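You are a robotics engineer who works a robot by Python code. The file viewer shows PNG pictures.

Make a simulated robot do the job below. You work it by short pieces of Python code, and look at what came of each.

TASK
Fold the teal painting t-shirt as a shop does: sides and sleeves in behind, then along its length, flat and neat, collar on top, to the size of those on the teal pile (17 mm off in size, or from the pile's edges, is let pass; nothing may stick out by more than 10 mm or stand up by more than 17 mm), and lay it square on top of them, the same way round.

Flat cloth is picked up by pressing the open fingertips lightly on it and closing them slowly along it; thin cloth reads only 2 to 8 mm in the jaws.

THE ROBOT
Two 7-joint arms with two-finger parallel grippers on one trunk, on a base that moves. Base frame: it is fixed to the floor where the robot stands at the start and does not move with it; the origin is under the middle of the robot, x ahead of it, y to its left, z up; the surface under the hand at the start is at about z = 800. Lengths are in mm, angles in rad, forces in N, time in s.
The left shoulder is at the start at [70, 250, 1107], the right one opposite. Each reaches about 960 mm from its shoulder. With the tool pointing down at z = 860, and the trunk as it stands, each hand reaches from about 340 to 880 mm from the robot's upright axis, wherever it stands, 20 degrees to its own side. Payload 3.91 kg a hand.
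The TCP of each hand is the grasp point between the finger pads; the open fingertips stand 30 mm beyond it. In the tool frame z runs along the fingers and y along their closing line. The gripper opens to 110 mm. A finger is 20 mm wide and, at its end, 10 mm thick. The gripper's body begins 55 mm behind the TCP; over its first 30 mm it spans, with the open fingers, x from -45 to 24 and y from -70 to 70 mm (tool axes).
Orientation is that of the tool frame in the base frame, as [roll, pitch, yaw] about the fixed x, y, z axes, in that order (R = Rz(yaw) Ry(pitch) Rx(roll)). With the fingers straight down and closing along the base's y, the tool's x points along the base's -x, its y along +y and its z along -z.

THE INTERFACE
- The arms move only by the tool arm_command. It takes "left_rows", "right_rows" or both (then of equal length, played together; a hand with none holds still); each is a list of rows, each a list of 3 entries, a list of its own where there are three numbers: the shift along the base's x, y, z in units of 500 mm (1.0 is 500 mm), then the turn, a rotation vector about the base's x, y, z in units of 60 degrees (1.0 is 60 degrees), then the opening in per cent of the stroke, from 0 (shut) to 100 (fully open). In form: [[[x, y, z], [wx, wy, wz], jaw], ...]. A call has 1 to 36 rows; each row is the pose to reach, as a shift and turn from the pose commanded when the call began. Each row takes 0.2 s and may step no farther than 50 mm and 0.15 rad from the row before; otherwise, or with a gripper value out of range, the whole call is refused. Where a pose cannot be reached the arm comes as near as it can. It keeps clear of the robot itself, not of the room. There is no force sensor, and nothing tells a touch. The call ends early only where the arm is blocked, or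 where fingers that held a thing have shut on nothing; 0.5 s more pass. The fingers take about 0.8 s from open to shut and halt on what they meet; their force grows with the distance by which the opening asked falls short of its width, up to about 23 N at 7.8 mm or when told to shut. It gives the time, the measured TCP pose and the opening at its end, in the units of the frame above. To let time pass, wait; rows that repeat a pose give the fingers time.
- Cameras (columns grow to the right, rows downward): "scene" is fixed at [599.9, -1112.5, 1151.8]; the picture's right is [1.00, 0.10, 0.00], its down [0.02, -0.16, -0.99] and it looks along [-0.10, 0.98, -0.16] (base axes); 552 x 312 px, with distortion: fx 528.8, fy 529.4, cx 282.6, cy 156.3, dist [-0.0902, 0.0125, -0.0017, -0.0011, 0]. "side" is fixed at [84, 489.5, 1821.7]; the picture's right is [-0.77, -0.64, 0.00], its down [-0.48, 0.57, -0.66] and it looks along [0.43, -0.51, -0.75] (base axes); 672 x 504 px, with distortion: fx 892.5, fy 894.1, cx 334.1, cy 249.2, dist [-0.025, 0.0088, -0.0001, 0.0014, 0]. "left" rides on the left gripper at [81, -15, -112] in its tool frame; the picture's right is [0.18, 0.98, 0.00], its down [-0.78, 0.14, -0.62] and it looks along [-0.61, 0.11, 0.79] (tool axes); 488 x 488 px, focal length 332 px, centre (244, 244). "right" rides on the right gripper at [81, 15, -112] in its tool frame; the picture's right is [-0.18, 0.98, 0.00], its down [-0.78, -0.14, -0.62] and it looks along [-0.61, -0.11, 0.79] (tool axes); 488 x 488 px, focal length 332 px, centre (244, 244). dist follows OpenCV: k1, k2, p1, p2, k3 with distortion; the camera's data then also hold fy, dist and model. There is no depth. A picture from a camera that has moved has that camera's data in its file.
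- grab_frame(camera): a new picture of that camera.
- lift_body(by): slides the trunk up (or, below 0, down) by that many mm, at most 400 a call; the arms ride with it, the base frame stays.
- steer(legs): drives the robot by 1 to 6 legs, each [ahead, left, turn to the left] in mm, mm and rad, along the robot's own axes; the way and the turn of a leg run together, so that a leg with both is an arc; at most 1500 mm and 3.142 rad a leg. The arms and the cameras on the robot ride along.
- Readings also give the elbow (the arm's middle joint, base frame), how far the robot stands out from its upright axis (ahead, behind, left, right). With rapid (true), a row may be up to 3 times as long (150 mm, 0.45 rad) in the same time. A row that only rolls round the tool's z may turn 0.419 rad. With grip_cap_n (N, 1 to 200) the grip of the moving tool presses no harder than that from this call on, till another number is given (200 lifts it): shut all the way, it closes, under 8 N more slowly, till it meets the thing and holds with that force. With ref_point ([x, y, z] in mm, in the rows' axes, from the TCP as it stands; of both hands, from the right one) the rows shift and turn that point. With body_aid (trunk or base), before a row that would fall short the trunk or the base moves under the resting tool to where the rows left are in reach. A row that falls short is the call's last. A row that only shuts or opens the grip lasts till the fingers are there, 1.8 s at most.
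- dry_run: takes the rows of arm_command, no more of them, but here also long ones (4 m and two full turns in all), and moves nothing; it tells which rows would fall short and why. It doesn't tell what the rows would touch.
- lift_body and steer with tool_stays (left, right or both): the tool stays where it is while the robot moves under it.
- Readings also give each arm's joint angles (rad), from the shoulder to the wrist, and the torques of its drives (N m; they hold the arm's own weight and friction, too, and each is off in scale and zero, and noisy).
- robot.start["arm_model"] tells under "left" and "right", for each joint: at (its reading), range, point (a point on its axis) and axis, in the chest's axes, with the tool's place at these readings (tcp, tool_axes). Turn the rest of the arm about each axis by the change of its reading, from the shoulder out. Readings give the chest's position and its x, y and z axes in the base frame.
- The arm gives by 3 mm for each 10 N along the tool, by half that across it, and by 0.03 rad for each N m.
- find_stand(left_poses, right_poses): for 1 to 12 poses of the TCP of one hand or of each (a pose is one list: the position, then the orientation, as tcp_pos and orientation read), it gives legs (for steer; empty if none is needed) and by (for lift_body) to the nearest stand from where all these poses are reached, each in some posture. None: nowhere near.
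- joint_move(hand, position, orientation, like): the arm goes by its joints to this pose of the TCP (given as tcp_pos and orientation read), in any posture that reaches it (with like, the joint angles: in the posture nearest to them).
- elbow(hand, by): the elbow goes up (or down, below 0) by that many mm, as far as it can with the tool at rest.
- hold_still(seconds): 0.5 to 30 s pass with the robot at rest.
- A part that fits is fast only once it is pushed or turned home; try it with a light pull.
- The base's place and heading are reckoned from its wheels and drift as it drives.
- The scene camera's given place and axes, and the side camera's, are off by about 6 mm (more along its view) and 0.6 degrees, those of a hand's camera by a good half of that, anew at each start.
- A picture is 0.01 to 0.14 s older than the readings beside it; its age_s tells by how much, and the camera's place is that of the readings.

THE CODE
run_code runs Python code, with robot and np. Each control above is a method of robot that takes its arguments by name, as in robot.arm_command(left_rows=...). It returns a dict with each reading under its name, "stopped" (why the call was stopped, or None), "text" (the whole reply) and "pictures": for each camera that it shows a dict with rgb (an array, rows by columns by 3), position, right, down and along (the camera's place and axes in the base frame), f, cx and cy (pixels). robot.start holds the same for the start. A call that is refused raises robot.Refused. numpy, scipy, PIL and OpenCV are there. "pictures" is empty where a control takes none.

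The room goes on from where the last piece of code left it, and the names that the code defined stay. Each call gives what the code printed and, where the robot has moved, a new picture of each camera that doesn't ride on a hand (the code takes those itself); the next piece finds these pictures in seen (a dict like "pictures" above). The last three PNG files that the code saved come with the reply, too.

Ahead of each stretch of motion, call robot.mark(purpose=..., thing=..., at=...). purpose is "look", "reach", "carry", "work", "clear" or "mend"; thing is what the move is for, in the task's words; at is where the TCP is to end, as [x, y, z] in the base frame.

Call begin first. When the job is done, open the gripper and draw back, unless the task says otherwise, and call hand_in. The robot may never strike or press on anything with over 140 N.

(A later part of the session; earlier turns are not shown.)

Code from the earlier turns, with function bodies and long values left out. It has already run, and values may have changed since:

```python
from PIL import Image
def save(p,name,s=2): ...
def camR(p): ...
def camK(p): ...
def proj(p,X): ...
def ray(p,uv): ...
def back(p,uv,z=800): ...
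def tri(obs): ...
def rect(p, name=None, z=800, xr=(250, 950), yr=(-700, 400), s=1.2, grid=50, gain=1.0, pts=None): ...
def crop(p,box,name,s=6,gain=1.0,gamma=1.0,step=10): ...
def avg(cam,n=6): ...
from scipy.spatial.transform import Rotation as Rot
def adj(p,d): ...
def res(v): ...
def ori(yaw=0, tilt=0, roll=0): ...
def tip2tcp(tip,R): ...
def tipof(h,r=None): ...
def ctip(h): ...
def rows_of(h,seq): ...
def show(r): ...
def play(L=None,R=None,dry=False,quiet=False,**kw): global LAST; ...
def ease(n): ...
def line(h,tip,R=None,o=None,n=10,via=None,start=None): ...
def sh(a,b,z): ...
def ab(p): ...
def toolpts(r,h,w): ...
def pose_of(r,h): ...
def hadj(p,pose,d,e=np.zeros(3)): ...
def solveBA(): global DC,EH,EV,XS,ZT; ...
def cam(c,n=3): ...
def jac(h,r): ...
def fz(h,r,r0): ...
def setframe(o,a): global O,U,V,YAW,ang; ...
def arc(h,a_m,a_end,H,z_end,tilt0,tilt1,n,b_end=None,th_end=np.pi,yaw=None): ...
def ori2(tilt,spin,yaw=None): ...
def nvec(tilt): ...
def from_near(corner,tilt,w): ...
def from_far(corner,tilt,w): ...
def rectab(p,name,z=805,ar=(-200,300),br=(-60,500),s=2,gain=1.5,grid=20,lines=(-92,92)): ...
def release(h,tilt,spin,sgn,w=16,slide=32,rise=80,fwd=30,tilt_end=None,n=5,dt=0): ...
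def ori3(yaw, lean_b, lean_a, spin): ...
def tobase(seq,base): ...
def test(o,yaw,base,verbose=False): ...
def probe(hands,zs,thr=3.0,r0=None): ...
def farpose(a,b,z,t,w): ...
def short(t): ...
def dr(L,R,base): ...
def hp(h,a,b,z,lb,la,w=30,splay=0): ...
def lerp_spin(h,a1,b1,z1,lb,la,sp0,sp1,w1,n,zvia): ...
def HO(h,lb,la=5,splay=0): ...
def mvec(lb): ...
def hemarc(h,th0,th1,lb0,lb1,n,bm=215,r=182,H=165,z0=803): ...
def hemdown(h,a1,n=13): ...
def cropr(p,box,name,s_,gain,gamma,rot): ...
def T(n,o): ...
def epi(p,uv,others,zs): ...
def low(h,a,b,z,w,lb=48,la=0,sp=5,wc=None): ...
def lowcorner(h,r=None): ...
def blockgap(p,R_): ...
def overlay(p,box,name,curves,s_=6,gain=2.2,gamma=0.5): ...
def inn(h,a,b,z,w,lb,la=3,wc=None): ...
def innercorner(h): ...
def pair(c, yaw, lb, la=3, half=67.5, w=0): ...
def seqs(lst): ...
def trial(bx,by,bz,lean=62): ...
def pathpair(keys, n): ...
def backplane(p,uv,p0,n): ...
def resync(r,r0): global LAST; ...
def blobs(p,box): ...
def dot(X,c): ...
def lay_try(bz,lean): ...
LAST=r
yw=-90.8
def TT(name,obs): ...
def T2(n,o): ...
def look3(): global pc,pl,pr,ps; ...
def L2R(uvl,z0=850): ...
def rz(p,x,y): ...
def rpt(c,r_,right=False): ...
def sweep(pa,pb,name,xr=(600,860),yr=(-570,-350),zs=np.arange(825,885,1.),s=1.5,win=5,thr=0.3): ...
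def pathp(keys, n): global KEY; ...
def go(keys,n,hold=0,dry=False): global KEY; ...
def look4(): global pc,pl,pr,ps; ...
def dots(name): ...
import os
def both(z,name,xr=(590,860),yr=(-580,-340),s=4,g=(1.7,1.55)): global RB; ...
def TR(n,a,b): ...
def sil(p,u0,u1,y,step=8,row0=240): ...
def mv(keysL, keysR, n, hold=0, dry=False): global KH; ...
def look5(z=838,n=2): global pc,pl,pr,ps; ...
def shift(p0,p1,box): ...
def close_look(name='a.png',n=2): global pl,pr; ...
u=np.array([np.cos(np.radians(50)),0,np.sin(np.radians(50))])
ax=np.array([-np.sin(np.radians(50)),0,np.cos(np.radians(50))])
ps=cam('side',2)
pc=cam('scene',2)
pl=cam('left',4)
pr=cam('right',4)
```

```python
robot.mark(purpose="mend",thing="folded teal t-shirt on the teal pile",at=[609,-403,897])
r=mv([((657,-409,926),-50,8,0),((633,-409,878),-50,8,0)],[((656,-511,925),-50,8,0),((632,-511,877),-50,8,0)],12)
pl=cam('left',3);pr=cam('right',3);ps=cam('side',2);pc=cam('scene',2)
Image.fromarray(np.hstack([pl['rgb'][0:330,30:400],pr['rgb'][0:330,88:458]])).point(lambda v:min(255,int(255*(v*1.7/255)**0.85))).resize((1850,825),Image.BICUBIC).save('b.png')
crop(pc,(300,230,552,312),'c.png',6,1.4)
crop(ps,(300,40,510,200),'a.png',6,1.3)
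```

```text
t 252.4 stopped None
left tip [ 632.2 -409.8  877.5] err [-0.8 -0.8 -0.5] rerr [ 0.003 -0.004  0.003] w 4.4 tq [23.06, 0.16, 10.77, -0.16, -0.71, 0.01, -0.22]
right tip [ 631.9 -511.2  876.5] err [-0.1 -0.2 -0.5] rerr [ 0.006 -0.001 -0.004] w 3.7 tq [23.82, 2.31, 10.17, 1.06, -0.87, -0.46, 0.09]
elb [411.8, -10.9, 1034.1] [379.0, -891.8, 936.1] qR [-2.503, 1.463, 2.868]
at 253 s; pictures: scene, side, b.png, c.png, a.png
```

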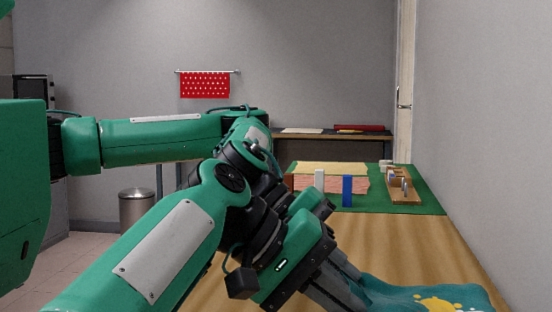

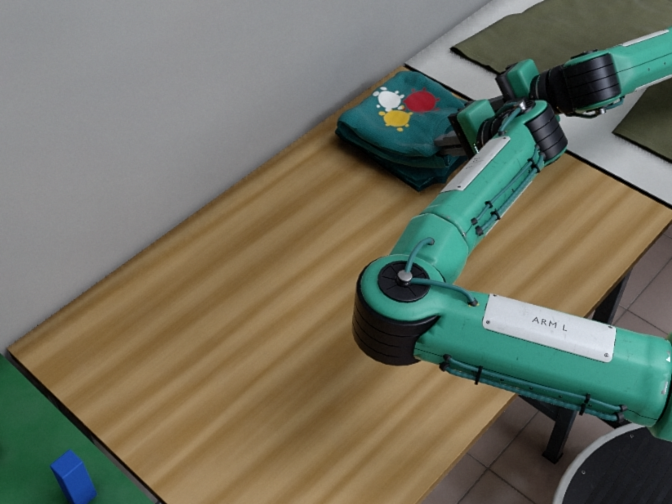

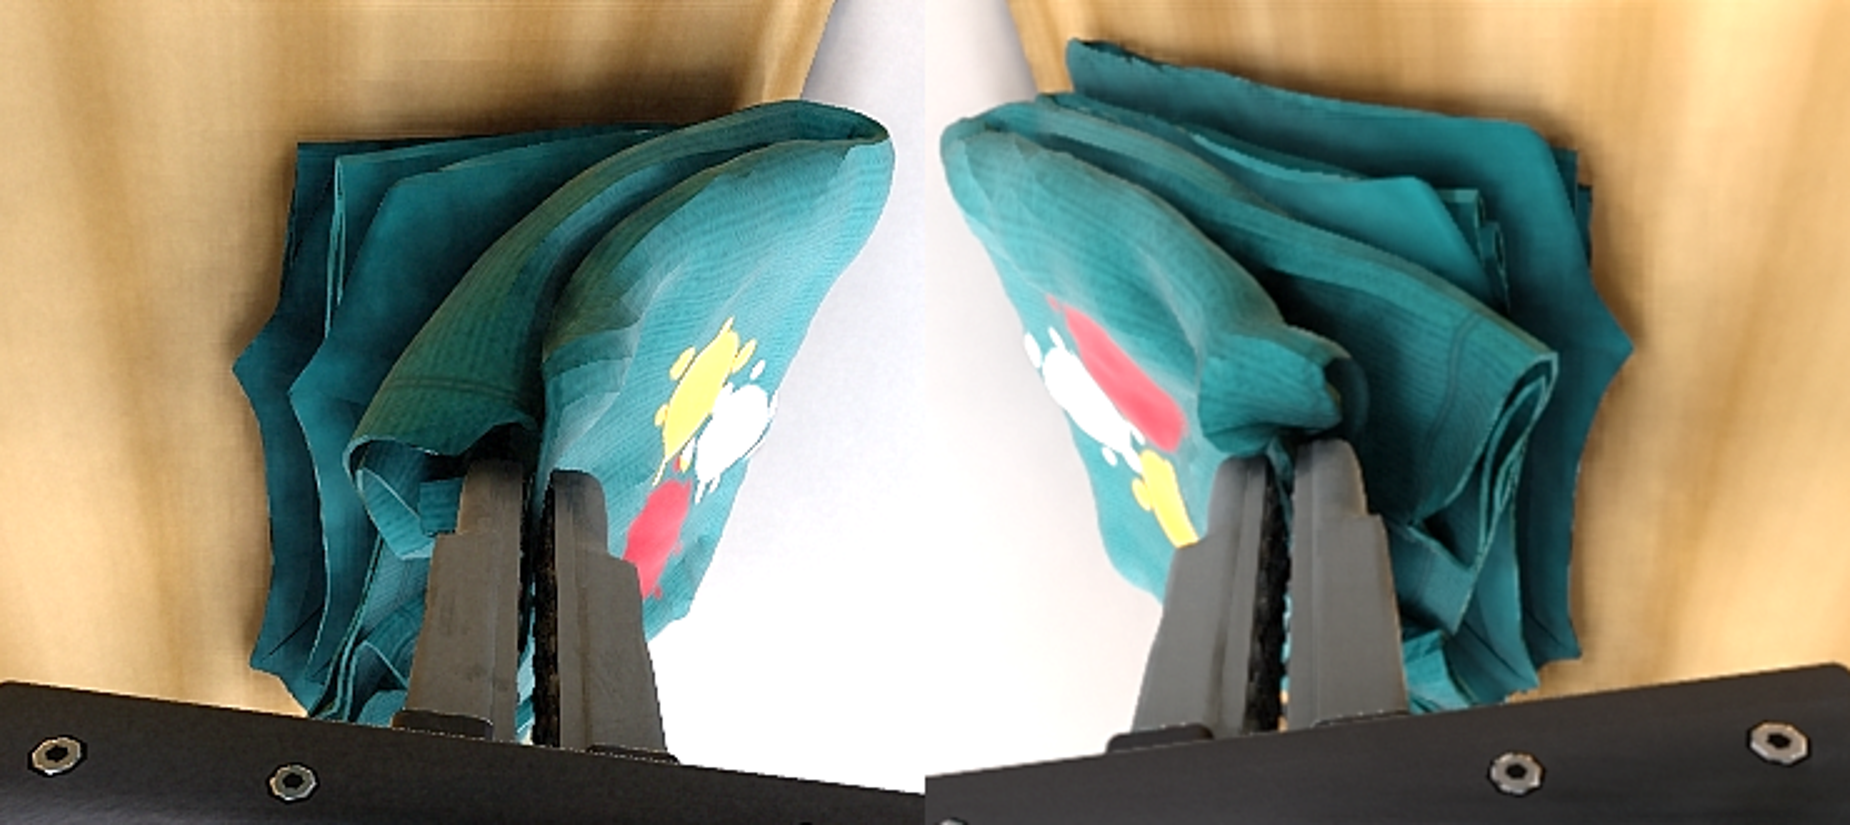

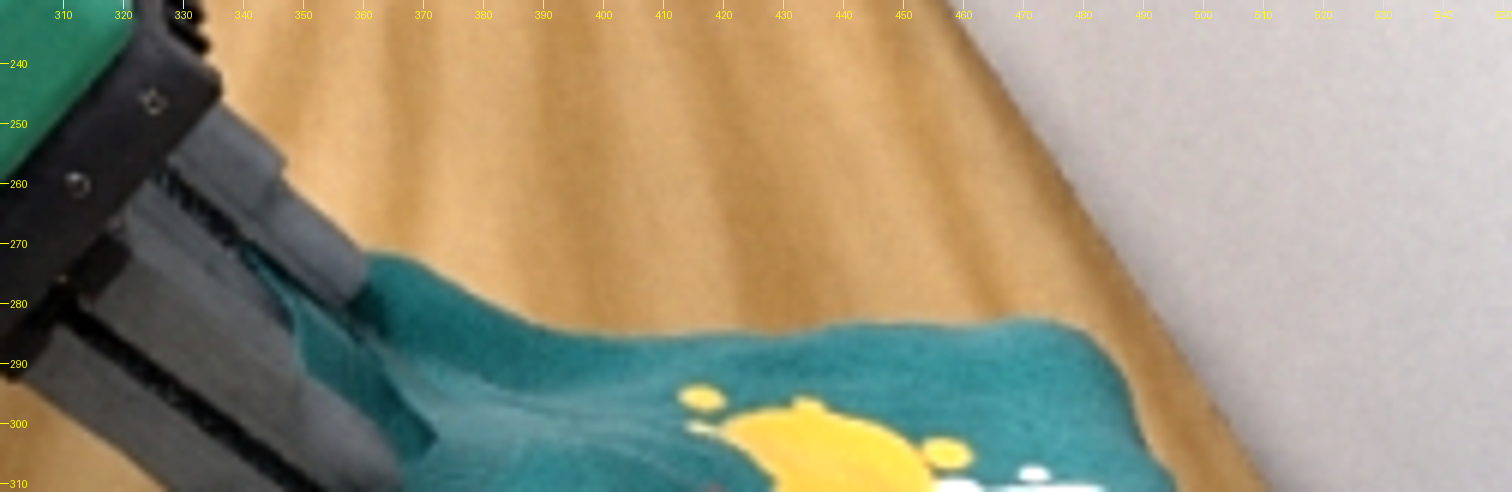

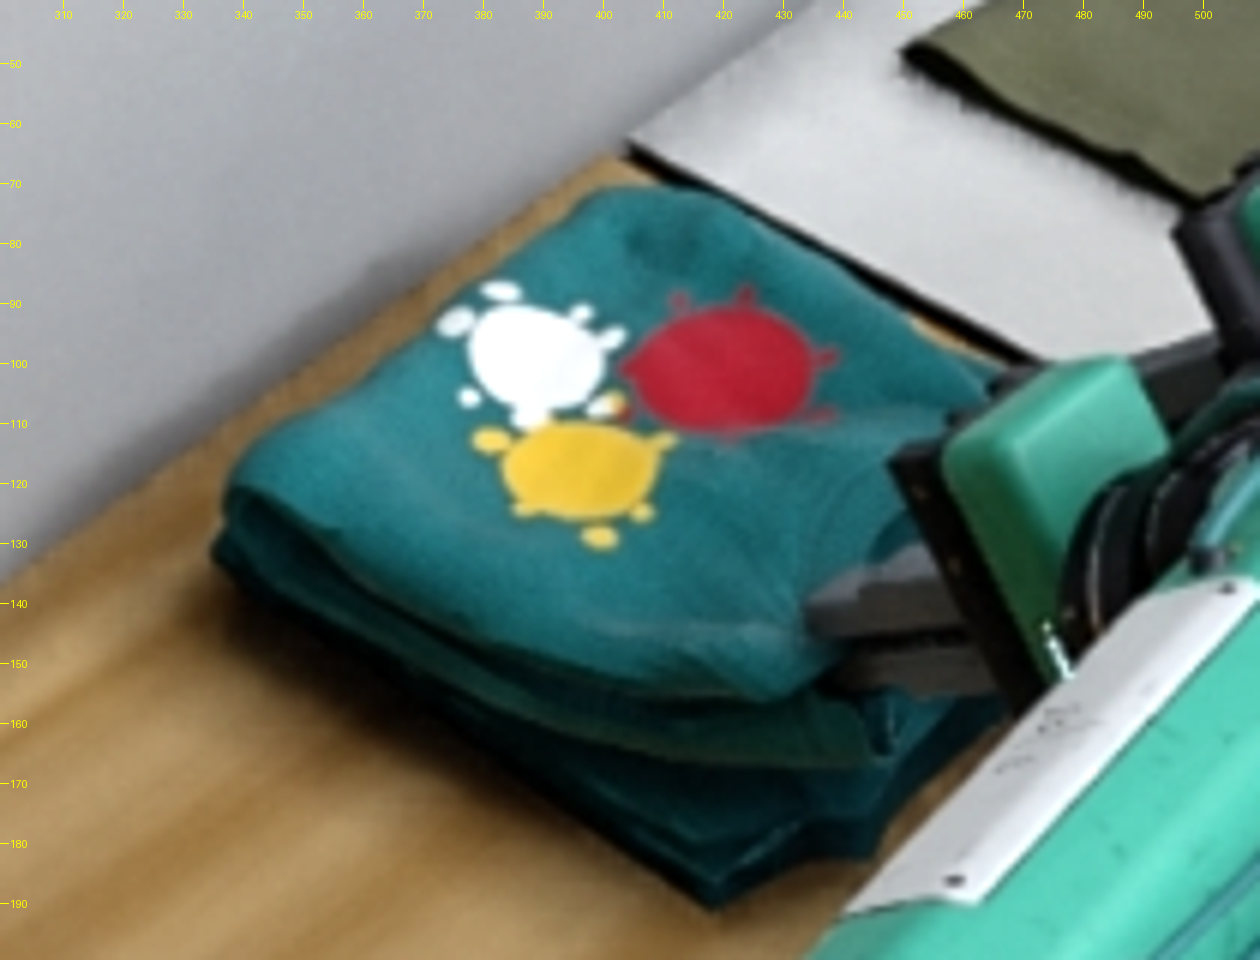

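```python
tl=np.array([633,-406,866.])
r=mv([((633,-403,868),-50,8,0)],None,3)
tl=np.array([633,-403,868.])
r=mv([(tl+6*u,-50,8,34)],None,4,hold=1)
r=mv([(tl+6*u+34*ax-[0,0,14],-50,8,34)],None,6)
pl=cam('left',3);pr=cam('right',3);ps=cam('side',2);pc=cam('scene',2)
Image.fromarray(np.hstack([pl['rgb'][0:330,60:430],pr['rgb'][0:330,88:458]])).point(lambda v:min(255,int(255*(v*1.7/255)**0.85))).resize((1850,825),Image.BICUBIC).save('b.png')
crop(pc,(300,230,552,312),'c.png',6,1.4)
crop(ps,(300,40,510,200),'a.png',6,1.3)
```

```text
t 254.0 stopped None
left tip [ 632.2 -404.8  868. ] err [-0.8 -1.8 -0. ] rerr [ 0.001 -0.004  0.003] w 4.4 tq [22.1, 1.19, 10.58, 0.12, -0.83, 0.13, -0.22]
right tip [ 632.  -511.5  876.5] err [-0.  -0.5 -0.5] rerr [ 0.006 -0.001 -0.004] w 3.7 tq [23.81, 2.71, 10.07, 1.0, -0.96, -0.47, 0.14]
elb [410.1, -5.9, 1028.0] [378.0, -892.1, 936.1] qR [-2.501, 1.463, 2.868]
t 256.0 stopped None
left tip [ 636.4 -403.8  872. ] err [-0.4 -0.8 -0.6] rerr [ 0.004 -0.002  0.003] w 34.4 tq [22.43, 0.72, 11.25, -0.32, -0.85, 0.1, -0.19]
right tip [ 632.  -511.5  876.5] err [-0.  -0.5 -0.5] rerr [ 0.006 -0.001 -0.004] w 3.7 tq [24.01, 2.65, 10.1, 1.09, -0.94, -0.51, 0.15]
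elb [410.0, -6.0, 1030.0] [378.0, -892.1, 936.1] qR [-2.501, 1.463, 2.868]
t 258.4 stopped None
left tip [ 610.5 -404.4  880.6] err [-0.4 -1.4  0.2] rerr [ 0.004 -0.003  0.003] w 34.4 tq [22.17, 0.89, 9.42, -0.34, -0.68, 0.21, -0.2]
right tip [ 632.  -511.5  876.8] err [-0.  -0.5 -0.2] rerr [ 0.006 -0.001 -0.004] w 3.7 tq [23.37, 3.17, 9.72, 1.12, -1.01, -0.59, 0.21]
elb [408.0, -2.9, 1038.0] [378.0, -892.0, 936.9] qR [-2.503, 1.461, 2.868]
at 265 s; pictures: scene, side, b.png, c.png, a.png
```

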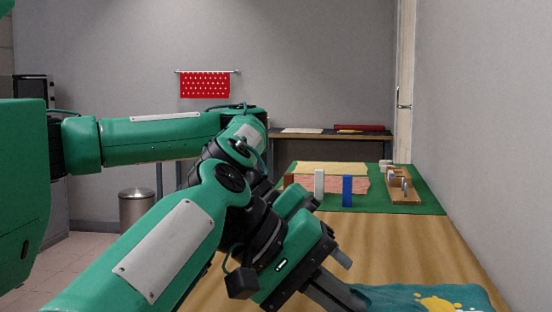

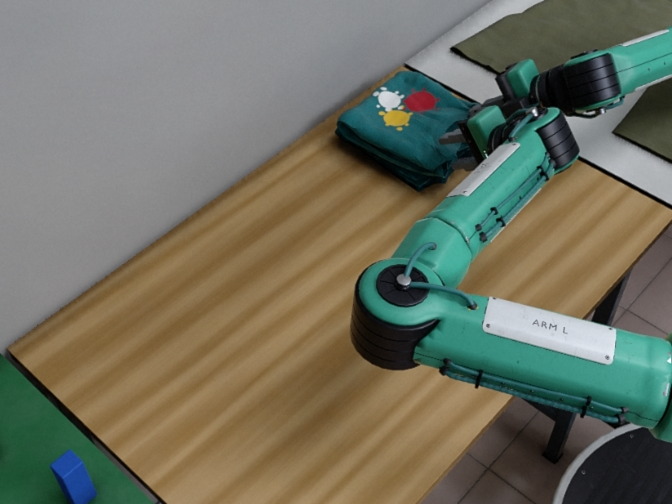

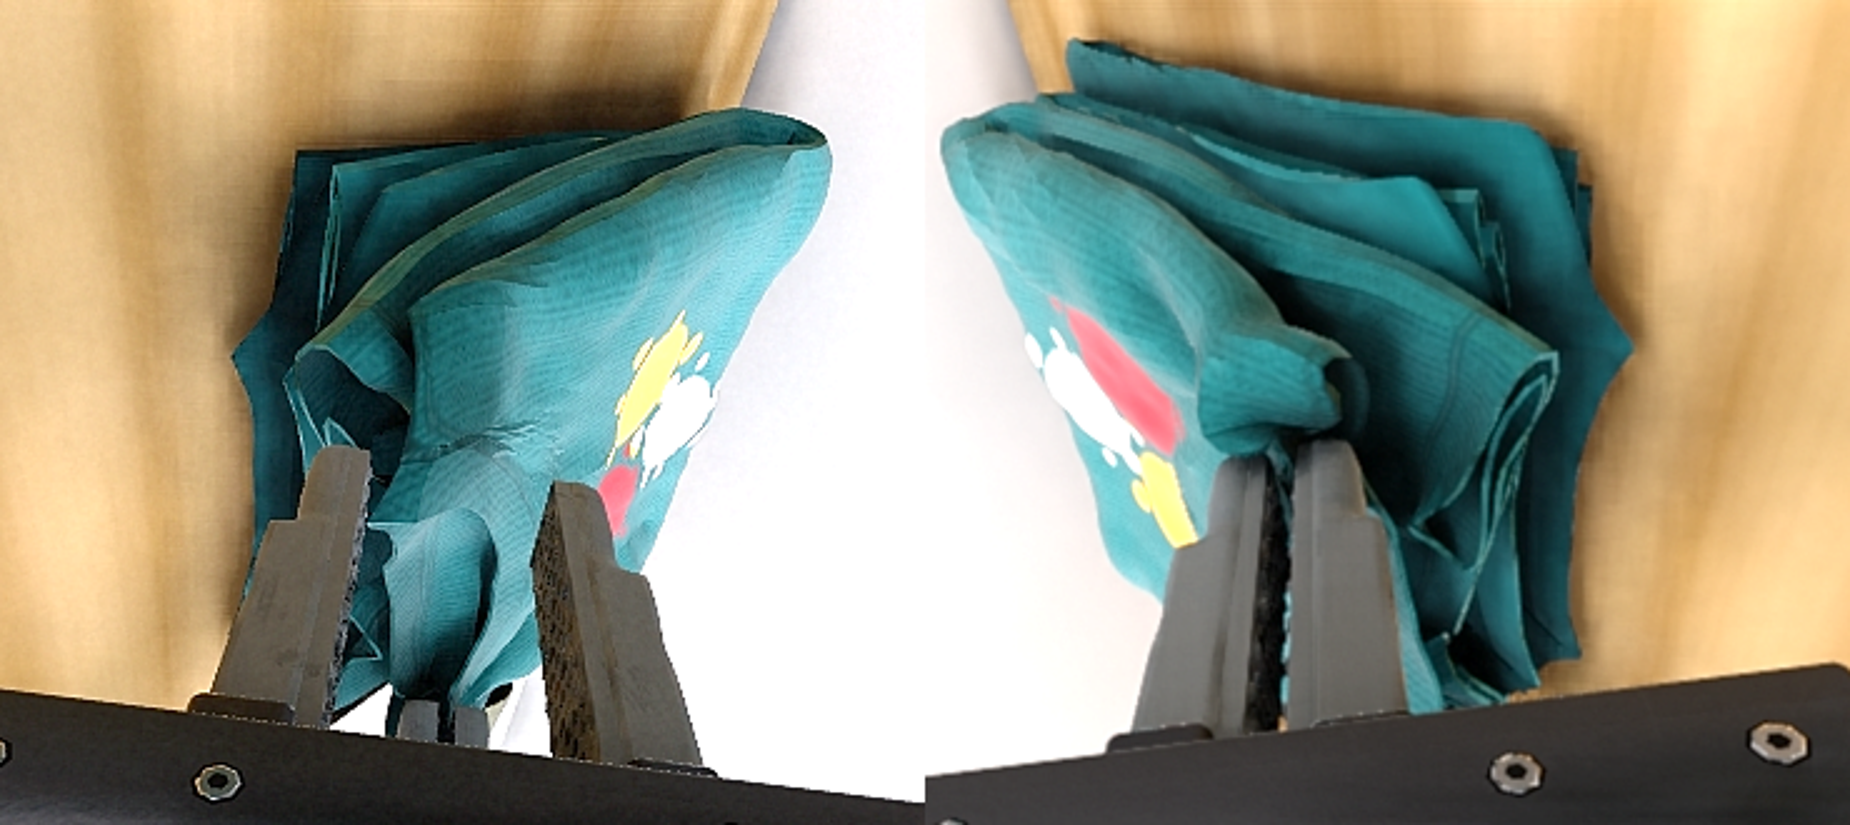

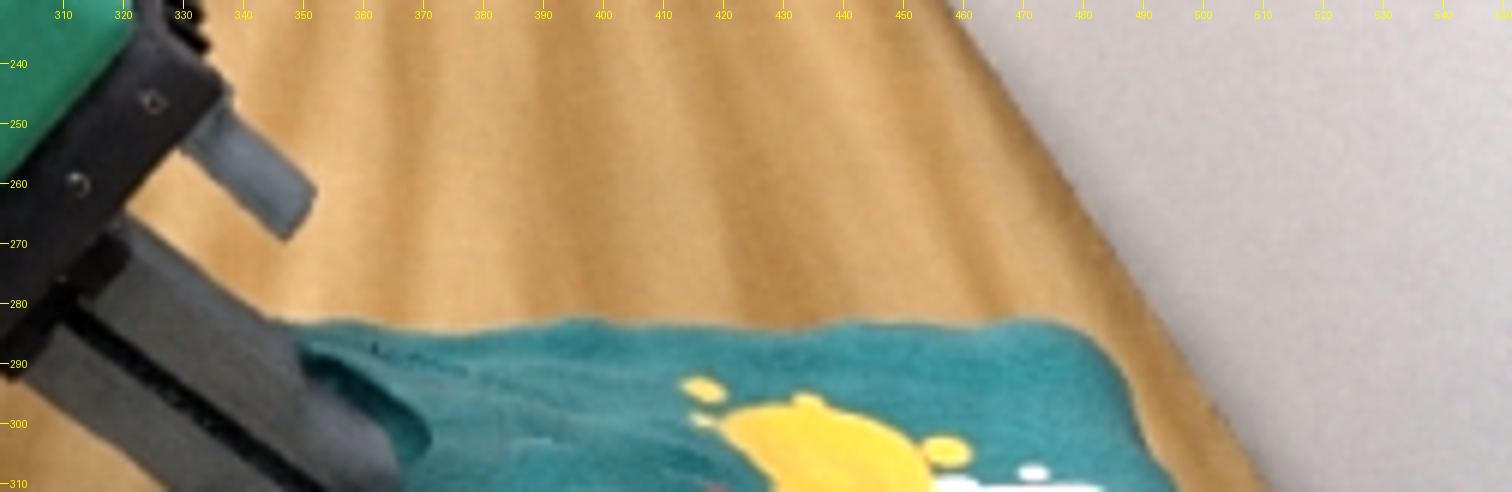

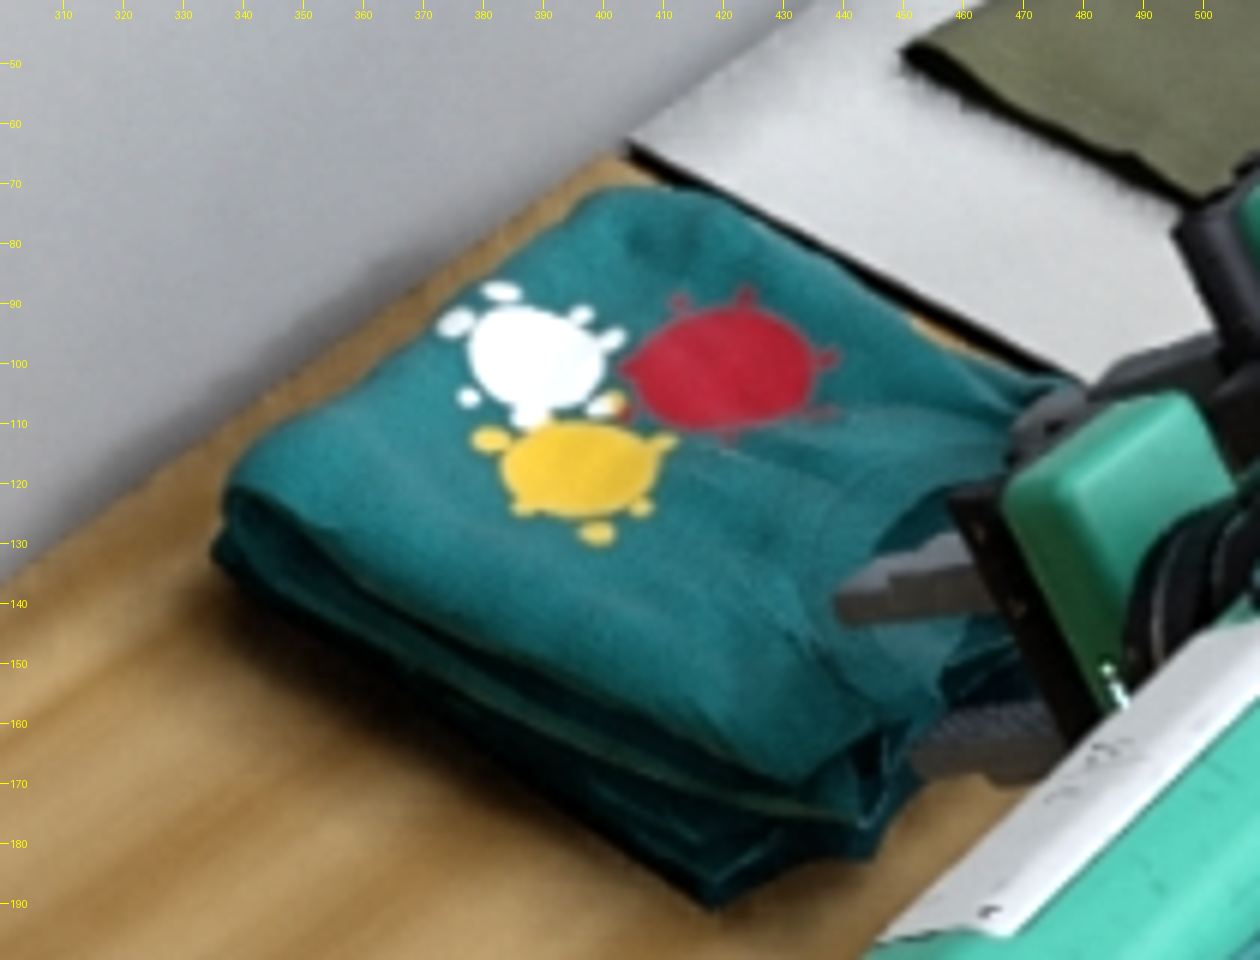

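```python
pl=cam('left',4);pr=cam('right',4)
crop(pl,(140,50,300,300),'a.png',5,2.4,0.8)
crop(pr,(200,50,380,300),'b.png',5,2.3,0.8)
A_=Image.open('a.png');B_=Image.open('b.png');W=Image.new('RGB',(A_.width+B_.width,A_.height));W.paste(A_,(0,0));W.paste(B_,(A_.width,0));W.save('c.png');os.remove('a.png');os.remove('b.png')
print(pl['position'],pr['position'])
psa=dict(ps);psa['position']=np.array(ps['position'])+[-3,19,0]   # side camera in the present told frame
for nm,a,b in [('hem L corner',(177,147),(443,176)),('L shoulder',(225,123),(430,170)),('L tip',(207,208),(455,162)),('pile low tip',(153,142),(445,183))]:
    T2(nm,[(pl,a),(psa,b)])
for nm,p,uv in [('hem R corner',pr,(340,142)),('R shoulder',pr,(256,142))]:
    print(nm,[back(p,uv,z).round(0).tolist() for z in (826,834,842,860,868)])
```

```text
[ 503.08112871 -298.298859    953.86090277] [ 521.45079826 -607.31620601  943.76709082]
hem L corner [ 615.2 -399.6  823.5] [[-3.3, -4.7], [0.6, -1.8]]
L shoulder [ 626.8 -377.3  846.4] [[-3.5, -6.2], [0.8, -2.0]]
L tip [ 586.9 -388.7  878.8] [[0.6, -11.4], [2.7, -1.7]]
pile low tip [ 616.3 -409.4  799.7] [[-3.8, -3.5], [0.2, -1.7]]
hem R corner [[610.0, -521.0, 826.0], [604.0, -527.0, 834.0], [598.0, -533.0, 842.0], [585.0, -546.0, 860.0], [579.0, -552.0, 868.0]]
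R shoulder [[674.0, -503.0, 826.0], [664.0, -510.0, 834.0], [653.0, -517.0, 842.0], [630.0, -533.0, 860.0], [620.0, -540.0, 868.0]]
at 273 s; pictures: c.png
```

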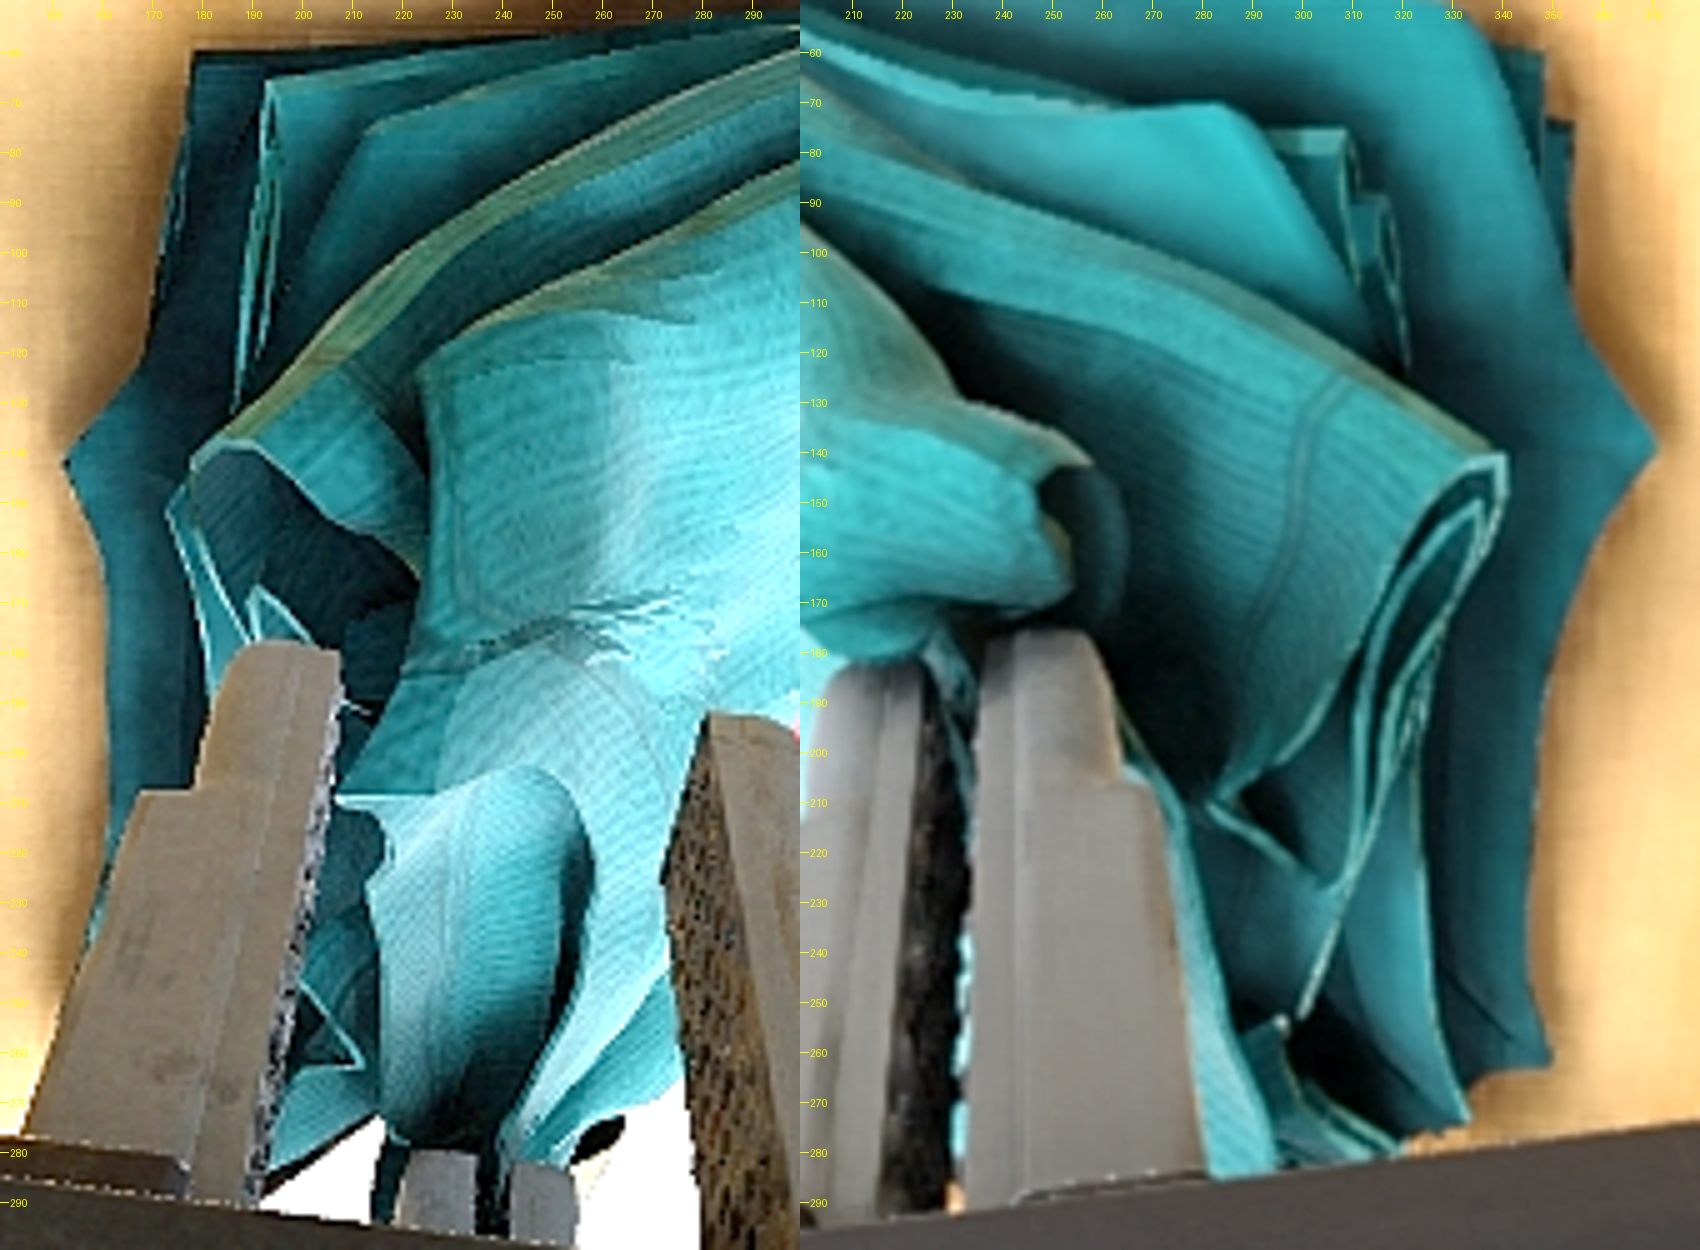

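```python
robot.mark(purpose="mend",thing="hem of the teal t-shirt",at=[597,-386,852])
r=mv([((590,-398,876),-52,6,34),((586,-385,852),-55,3,34)],None,6)
pl=cam('left',3);ps=cam('side',2)
crop(pl,(150,70,330,310),'a.png',5,2.4,0.8)
crop(ps,(400,110,500,200),'b.png',10,2.0,0.8)
print(pl['position']);PL1=pl
```

```text
t 275.2 stopped None
left tip [ 585.9 -386.1  851.2] err [-0.1 -1.1 -0.8] rerr [-0.003 -0.003 -0.001] w 34.4 tq [21.21, 0.51, 10.35, 0.4, -0.69, 0.04, -0.25]
right tip [ 632.  -511.5  876.5] err [-0.  -0.5 -0.5] rerr [ 0.006 -0.001 -0.004] w 3.7 tq [23.88, 2.5, 10.03, 1.03, -0.98, -0.53, 0.18]
elb [408.9, -2.9, 1020.0] [378.0, -892.0, 936.9] qR [-2.503, 1.461, 2.868]
[ 465.27618153 -291.01669575  919.64334744]
at 279 s; pictures: scene, side, a.png, b.png
```

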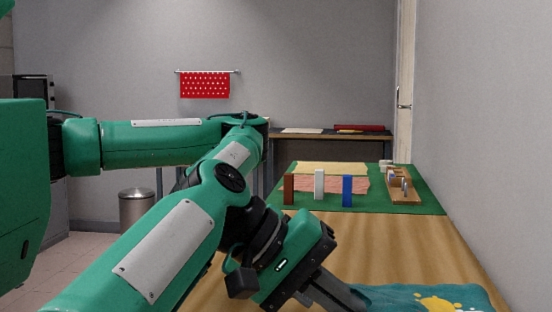

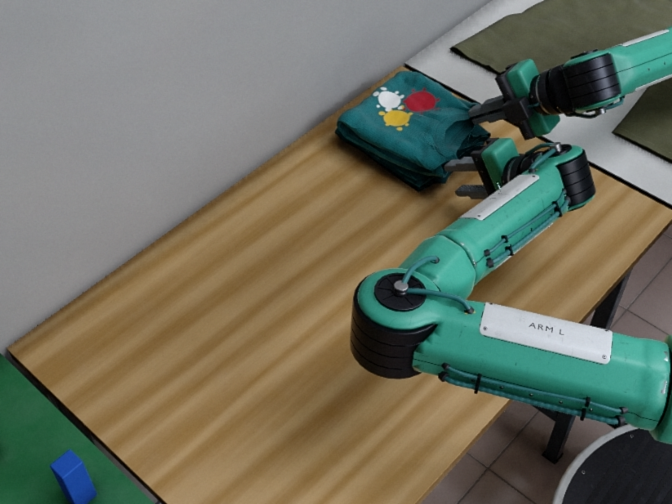

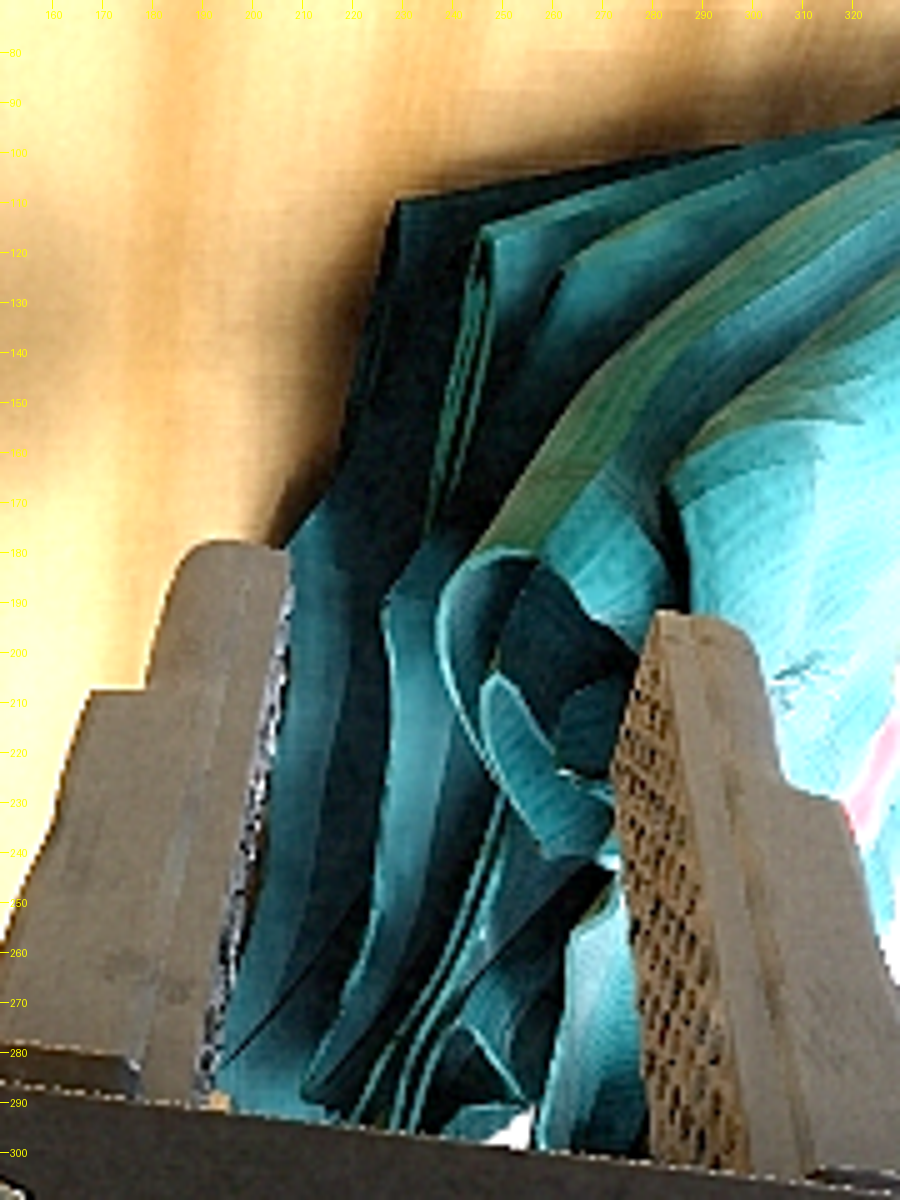

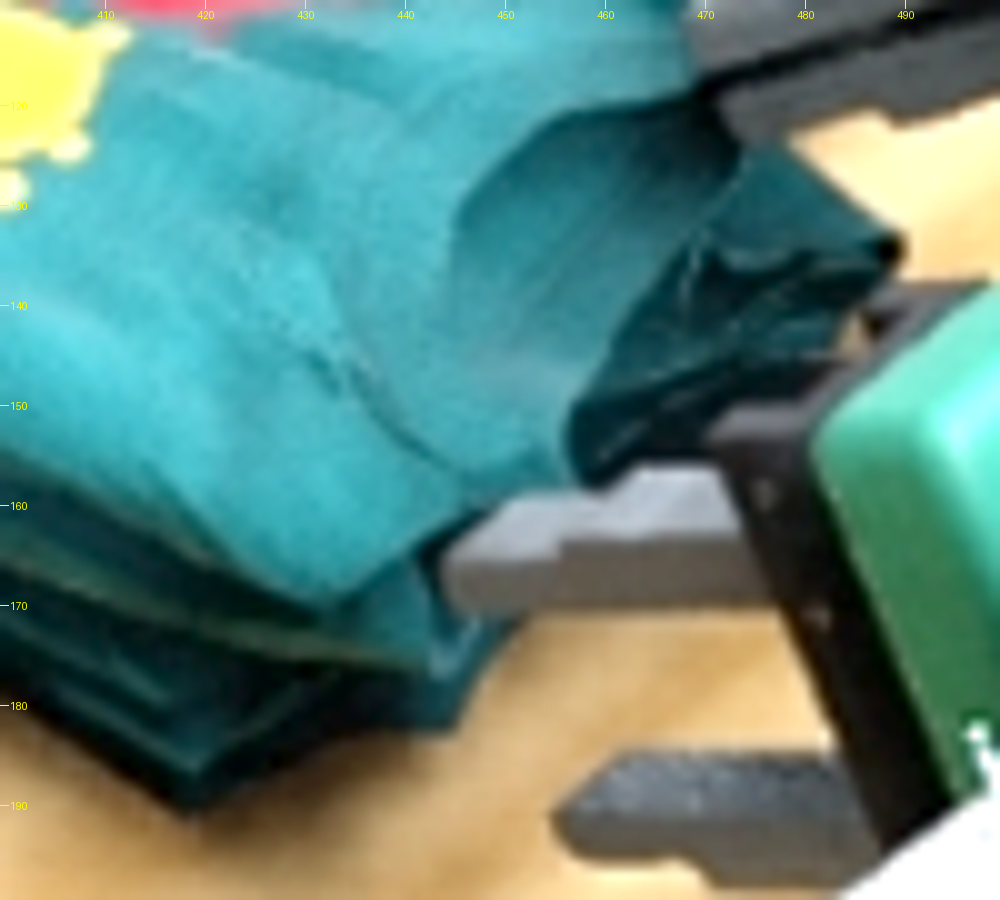

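```python
import copy
# the earlier left picture: rebuild only its camera (pose known)
Rprev=ori3(yw,-50,-8,0)
class _P:pass
def camat(h,tip,R):
    q=dict(pl if h=='left' else pr);R0=Rot.from_euler('xyz',LAST[h+'_orientation']);t0=tipof(h);D=R*R0.inv()
    q['position']=np.array(tip)+D.apply(np.array(q['position'])-t0)
    for k in ('right','down','along'):q[k]=D.apply(np.array(q[k]))
    return q
pp=camat('left',[610.5,-404.4,880.6],Rot.from_rotvec([0.004,-0.003,0.003])*Rprev);print(pp['position'])
for nm,a,b in [('loop top',(187,138),(251,180)),('loop low',(177.5,145),(238,190)),('pile tip',(173,152),(227,189)),('inner loop',(191,167),(249,204)),('shoulder',(223,123),(284,165)),('pile hem',(193,66),(246,115)),('pile low hem',(178.5,60),(229,110)),('pile shoulder',(213,75),(262,122))]:
    T2(nm,[(pp,a),(pl,b)])
```

```text
[ 502.75685021 -298.65459244  954.59045208]
loop top [ 608.6 -386.   842.1] [[0.1, -0.6], [-0.1, 0.5]]
loop low [ 608.4 -394.7  835.2] [[-0.4, 1.7], [0.3, -1.5]]
pile tip [ 617.1 -406.7  822. ] [[0.2, -1.7], [-0.2, 1.6]]
inner loop [ 612.7 -404.6  842. ] [[0.1, -0.8], [-0.1, 0.8]]
shoulder [ 621.3 -375.9  853.5] [[0.2, -1.0], [-0.2, 0.9]]
pile hem [ 637.  -365.5  814. ] [[0.1, -0.8], [-0.2, 0.7]]
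pile low hem [ 639.3 -367.8  799.7] [[0.0, -0.3], [-0.1, 0.3]]
pile shoulder [ 645.9 -369.2  821. ] [[0.1, -0.6], [-0.1, 0.5]]
at 279 s; pictures: none, as the robot has not moved
```

```python
u55=np.array([np.cos(np.radians(55)),0,np.sin(np.radians(55))]);ax55=np.array([-np.sin(np.radians(55)),0,np.cos(np.radians(55))])
pt=np.array([625,-388,821.])   # tip of the lower pad
c=pt+24*u55
r=mv([((598,-387,846),-55,3,44),(c+22*ax55-[0,0,6],-55,3,48),(c,-55,3,48)],[((619,-512,872),-50,8,0)],8)
pl=cam('left',2);pr=cam('right',2);ps=cam('side',1)
crop(pl,(110,70,330,310),'a.png',4,2.4,0.8)
crop(pr,(180,70,400,310),'b.png',4,2.2,0.8)
A_=Image.open('a.png');B_=Image.open('b.png');W=Image.new('RGB',(A_.width+B_.width,A_.height));W.paste(A_,(0,0));W.paste(B_,(A_.width,0));W.save('c.png');os.remove('a.png');os.remove('b.png')
crop(ps,(300,40,510,200),'a.png',6,1.5)
```

```text
t 284.8 stopped None
left tip [ 637.7 -389.4  840.4] err [-1.1 -1.4 -0.3] rerr [-0.003  0.001 -0.001] w 48.5 tq [22.03, 1.75, 9.91, 0.32, -0.99, 0.01, -0.1]
right tip [ 619.  -512.3  871.5] err [-0.  -0.3 -0.5] rerr [ 0.006 -0.001 -0.004] w 3.7 tq [22.96, 3.24, 10.0, 1.32, -0.92, -0.5, 0.1]
elb [411.9, -9.9, 1017.0] [374.9, -895.0, 932.0] qR [-2.517, 1.48, 2.889]
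at 288 s; pictures: scene, side, c.png, a.png
```

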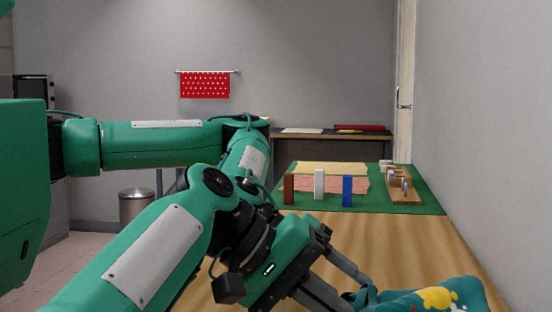

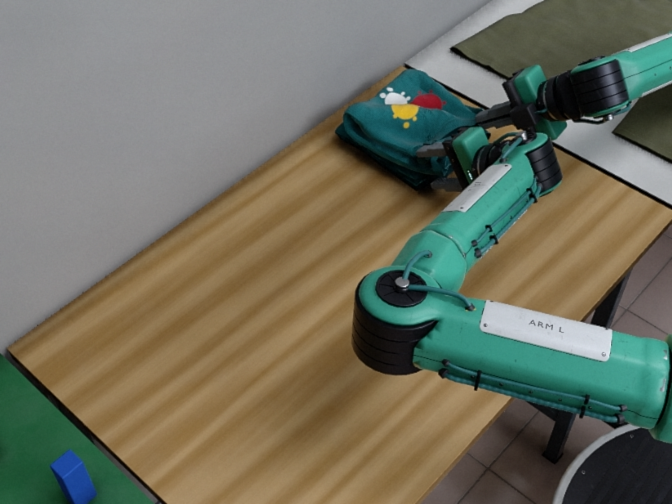

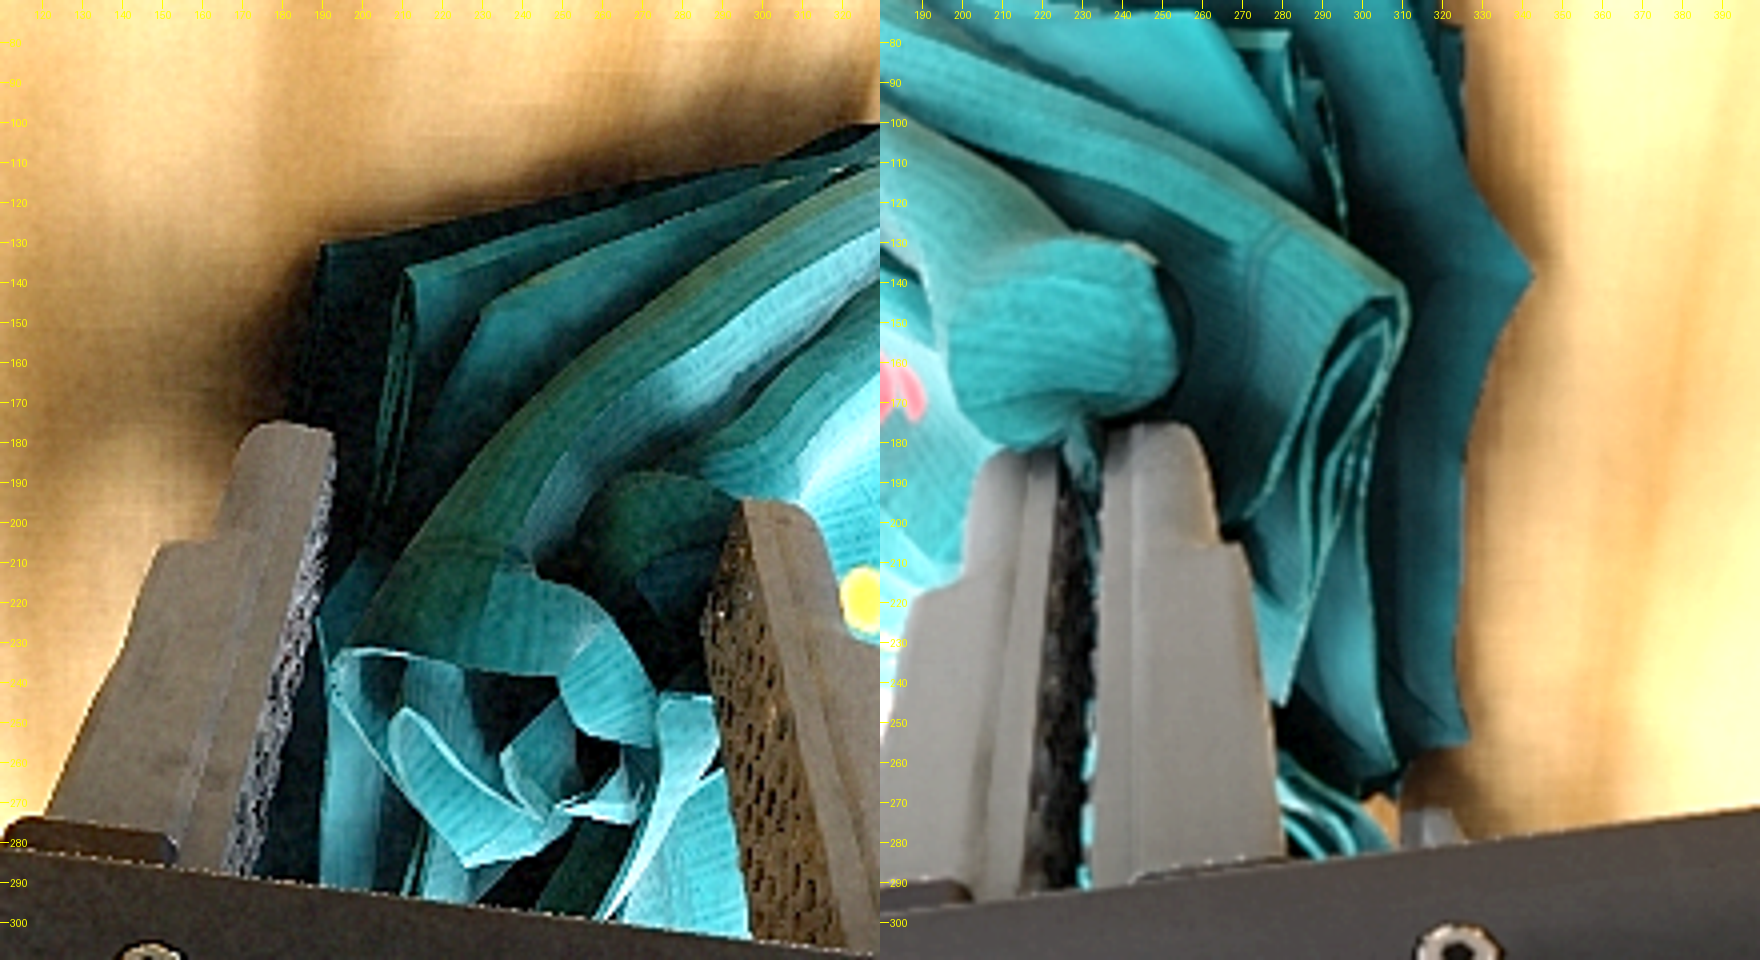

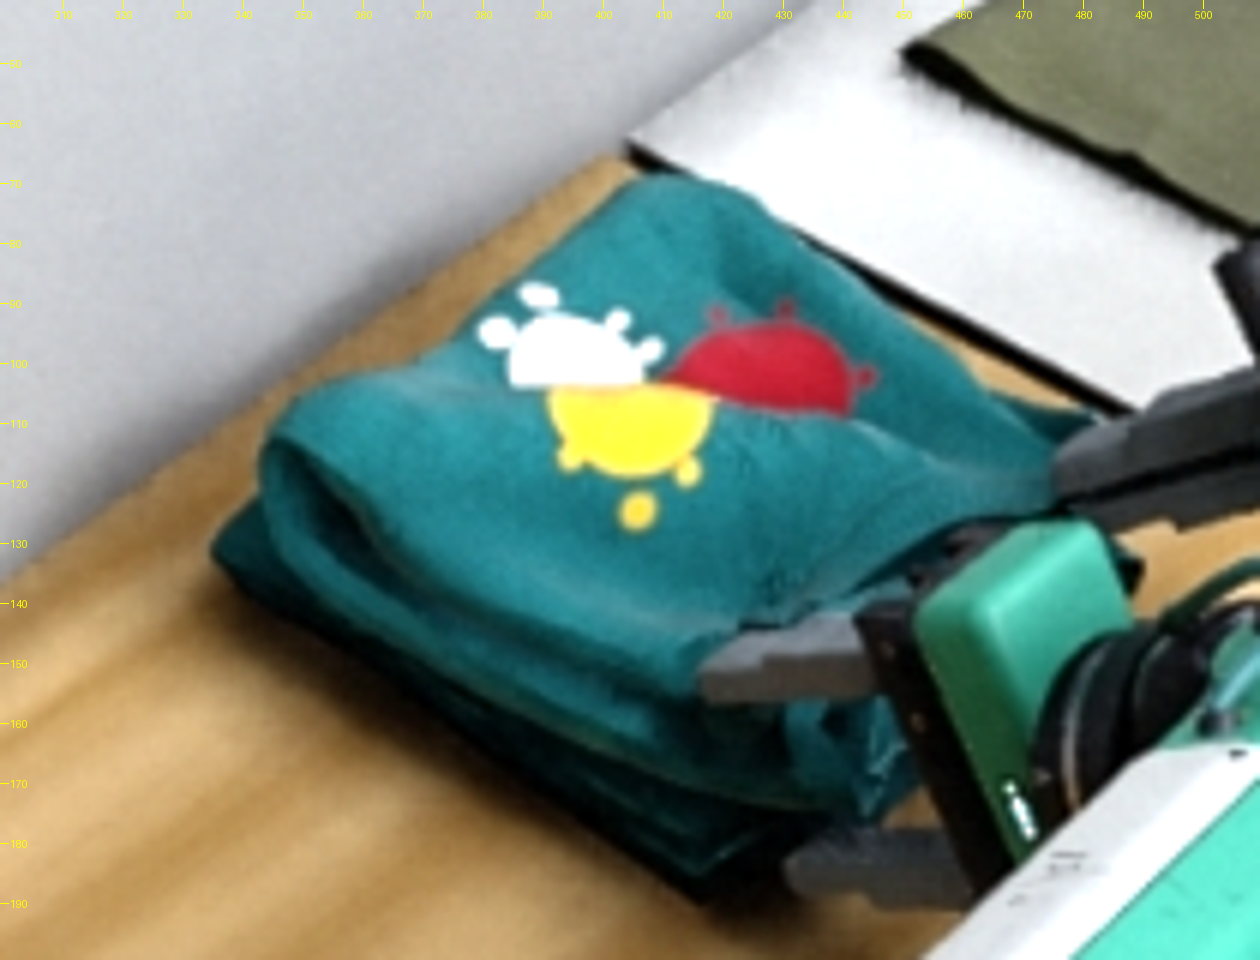

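```python
c1_=pt+24*u55+26*ax55-[0,0,6];c2_=pt+37*u55+26*ax55-[0,0,8]
r=mv([(c1_,-55,3,48),(c2_,-55,3,74)],[((621,-511,860),-50,8,0)],8)
def lookLR():
    global pl,pr,ps,pc
    pl=cam('left',2);pr=cam('right',2);ps=cam('side',1);pc=cam('scene',1)
    crop(pl,(100,50,360,310),'a.png',4,2.2,0.8)
    crop(pr,(150,50,380,310),'b.png',4,2.0,0.8)
    A_=Image.open('a.png');B_=Image.open('b.png');W=Image.new('RGB',(A_.width+B_.width,A_.height));W.paste(A_,(0,0));W.paste(B_,(A_.width,0));W.save('c.png');os.remove('a.png');os.remove('b.png')
    crop(ps,(300,40,510,200),'a.png',6,1.5)
lookLR()
```

```text
t 294.3 stopped None
left tip [ 624.9 -389.   858. ] err [-0.  -1.  -0.3] rerr [-0.002  0.002  0.001] w 74.4 tq [22.35, 0.08, 10.82, 0.77, -0.83, 0.12, -0.13]
right tip [ 620.9 -511.4  859.6] err [-0.1 -0.4 -0.4] rerr [ 0.006 -0.001 -0.004] w 3.7 tq [23.28, 3.32, 9.96, 1.64, -0.9, -0.5, 0.12]
elb [410.9, -6.9, 1025.0] [374.0, -894.1, 925.0] qR [-2.543, 1.466, 2.89]
at 295 s; pictures: scene, side, c.png, a.png
```

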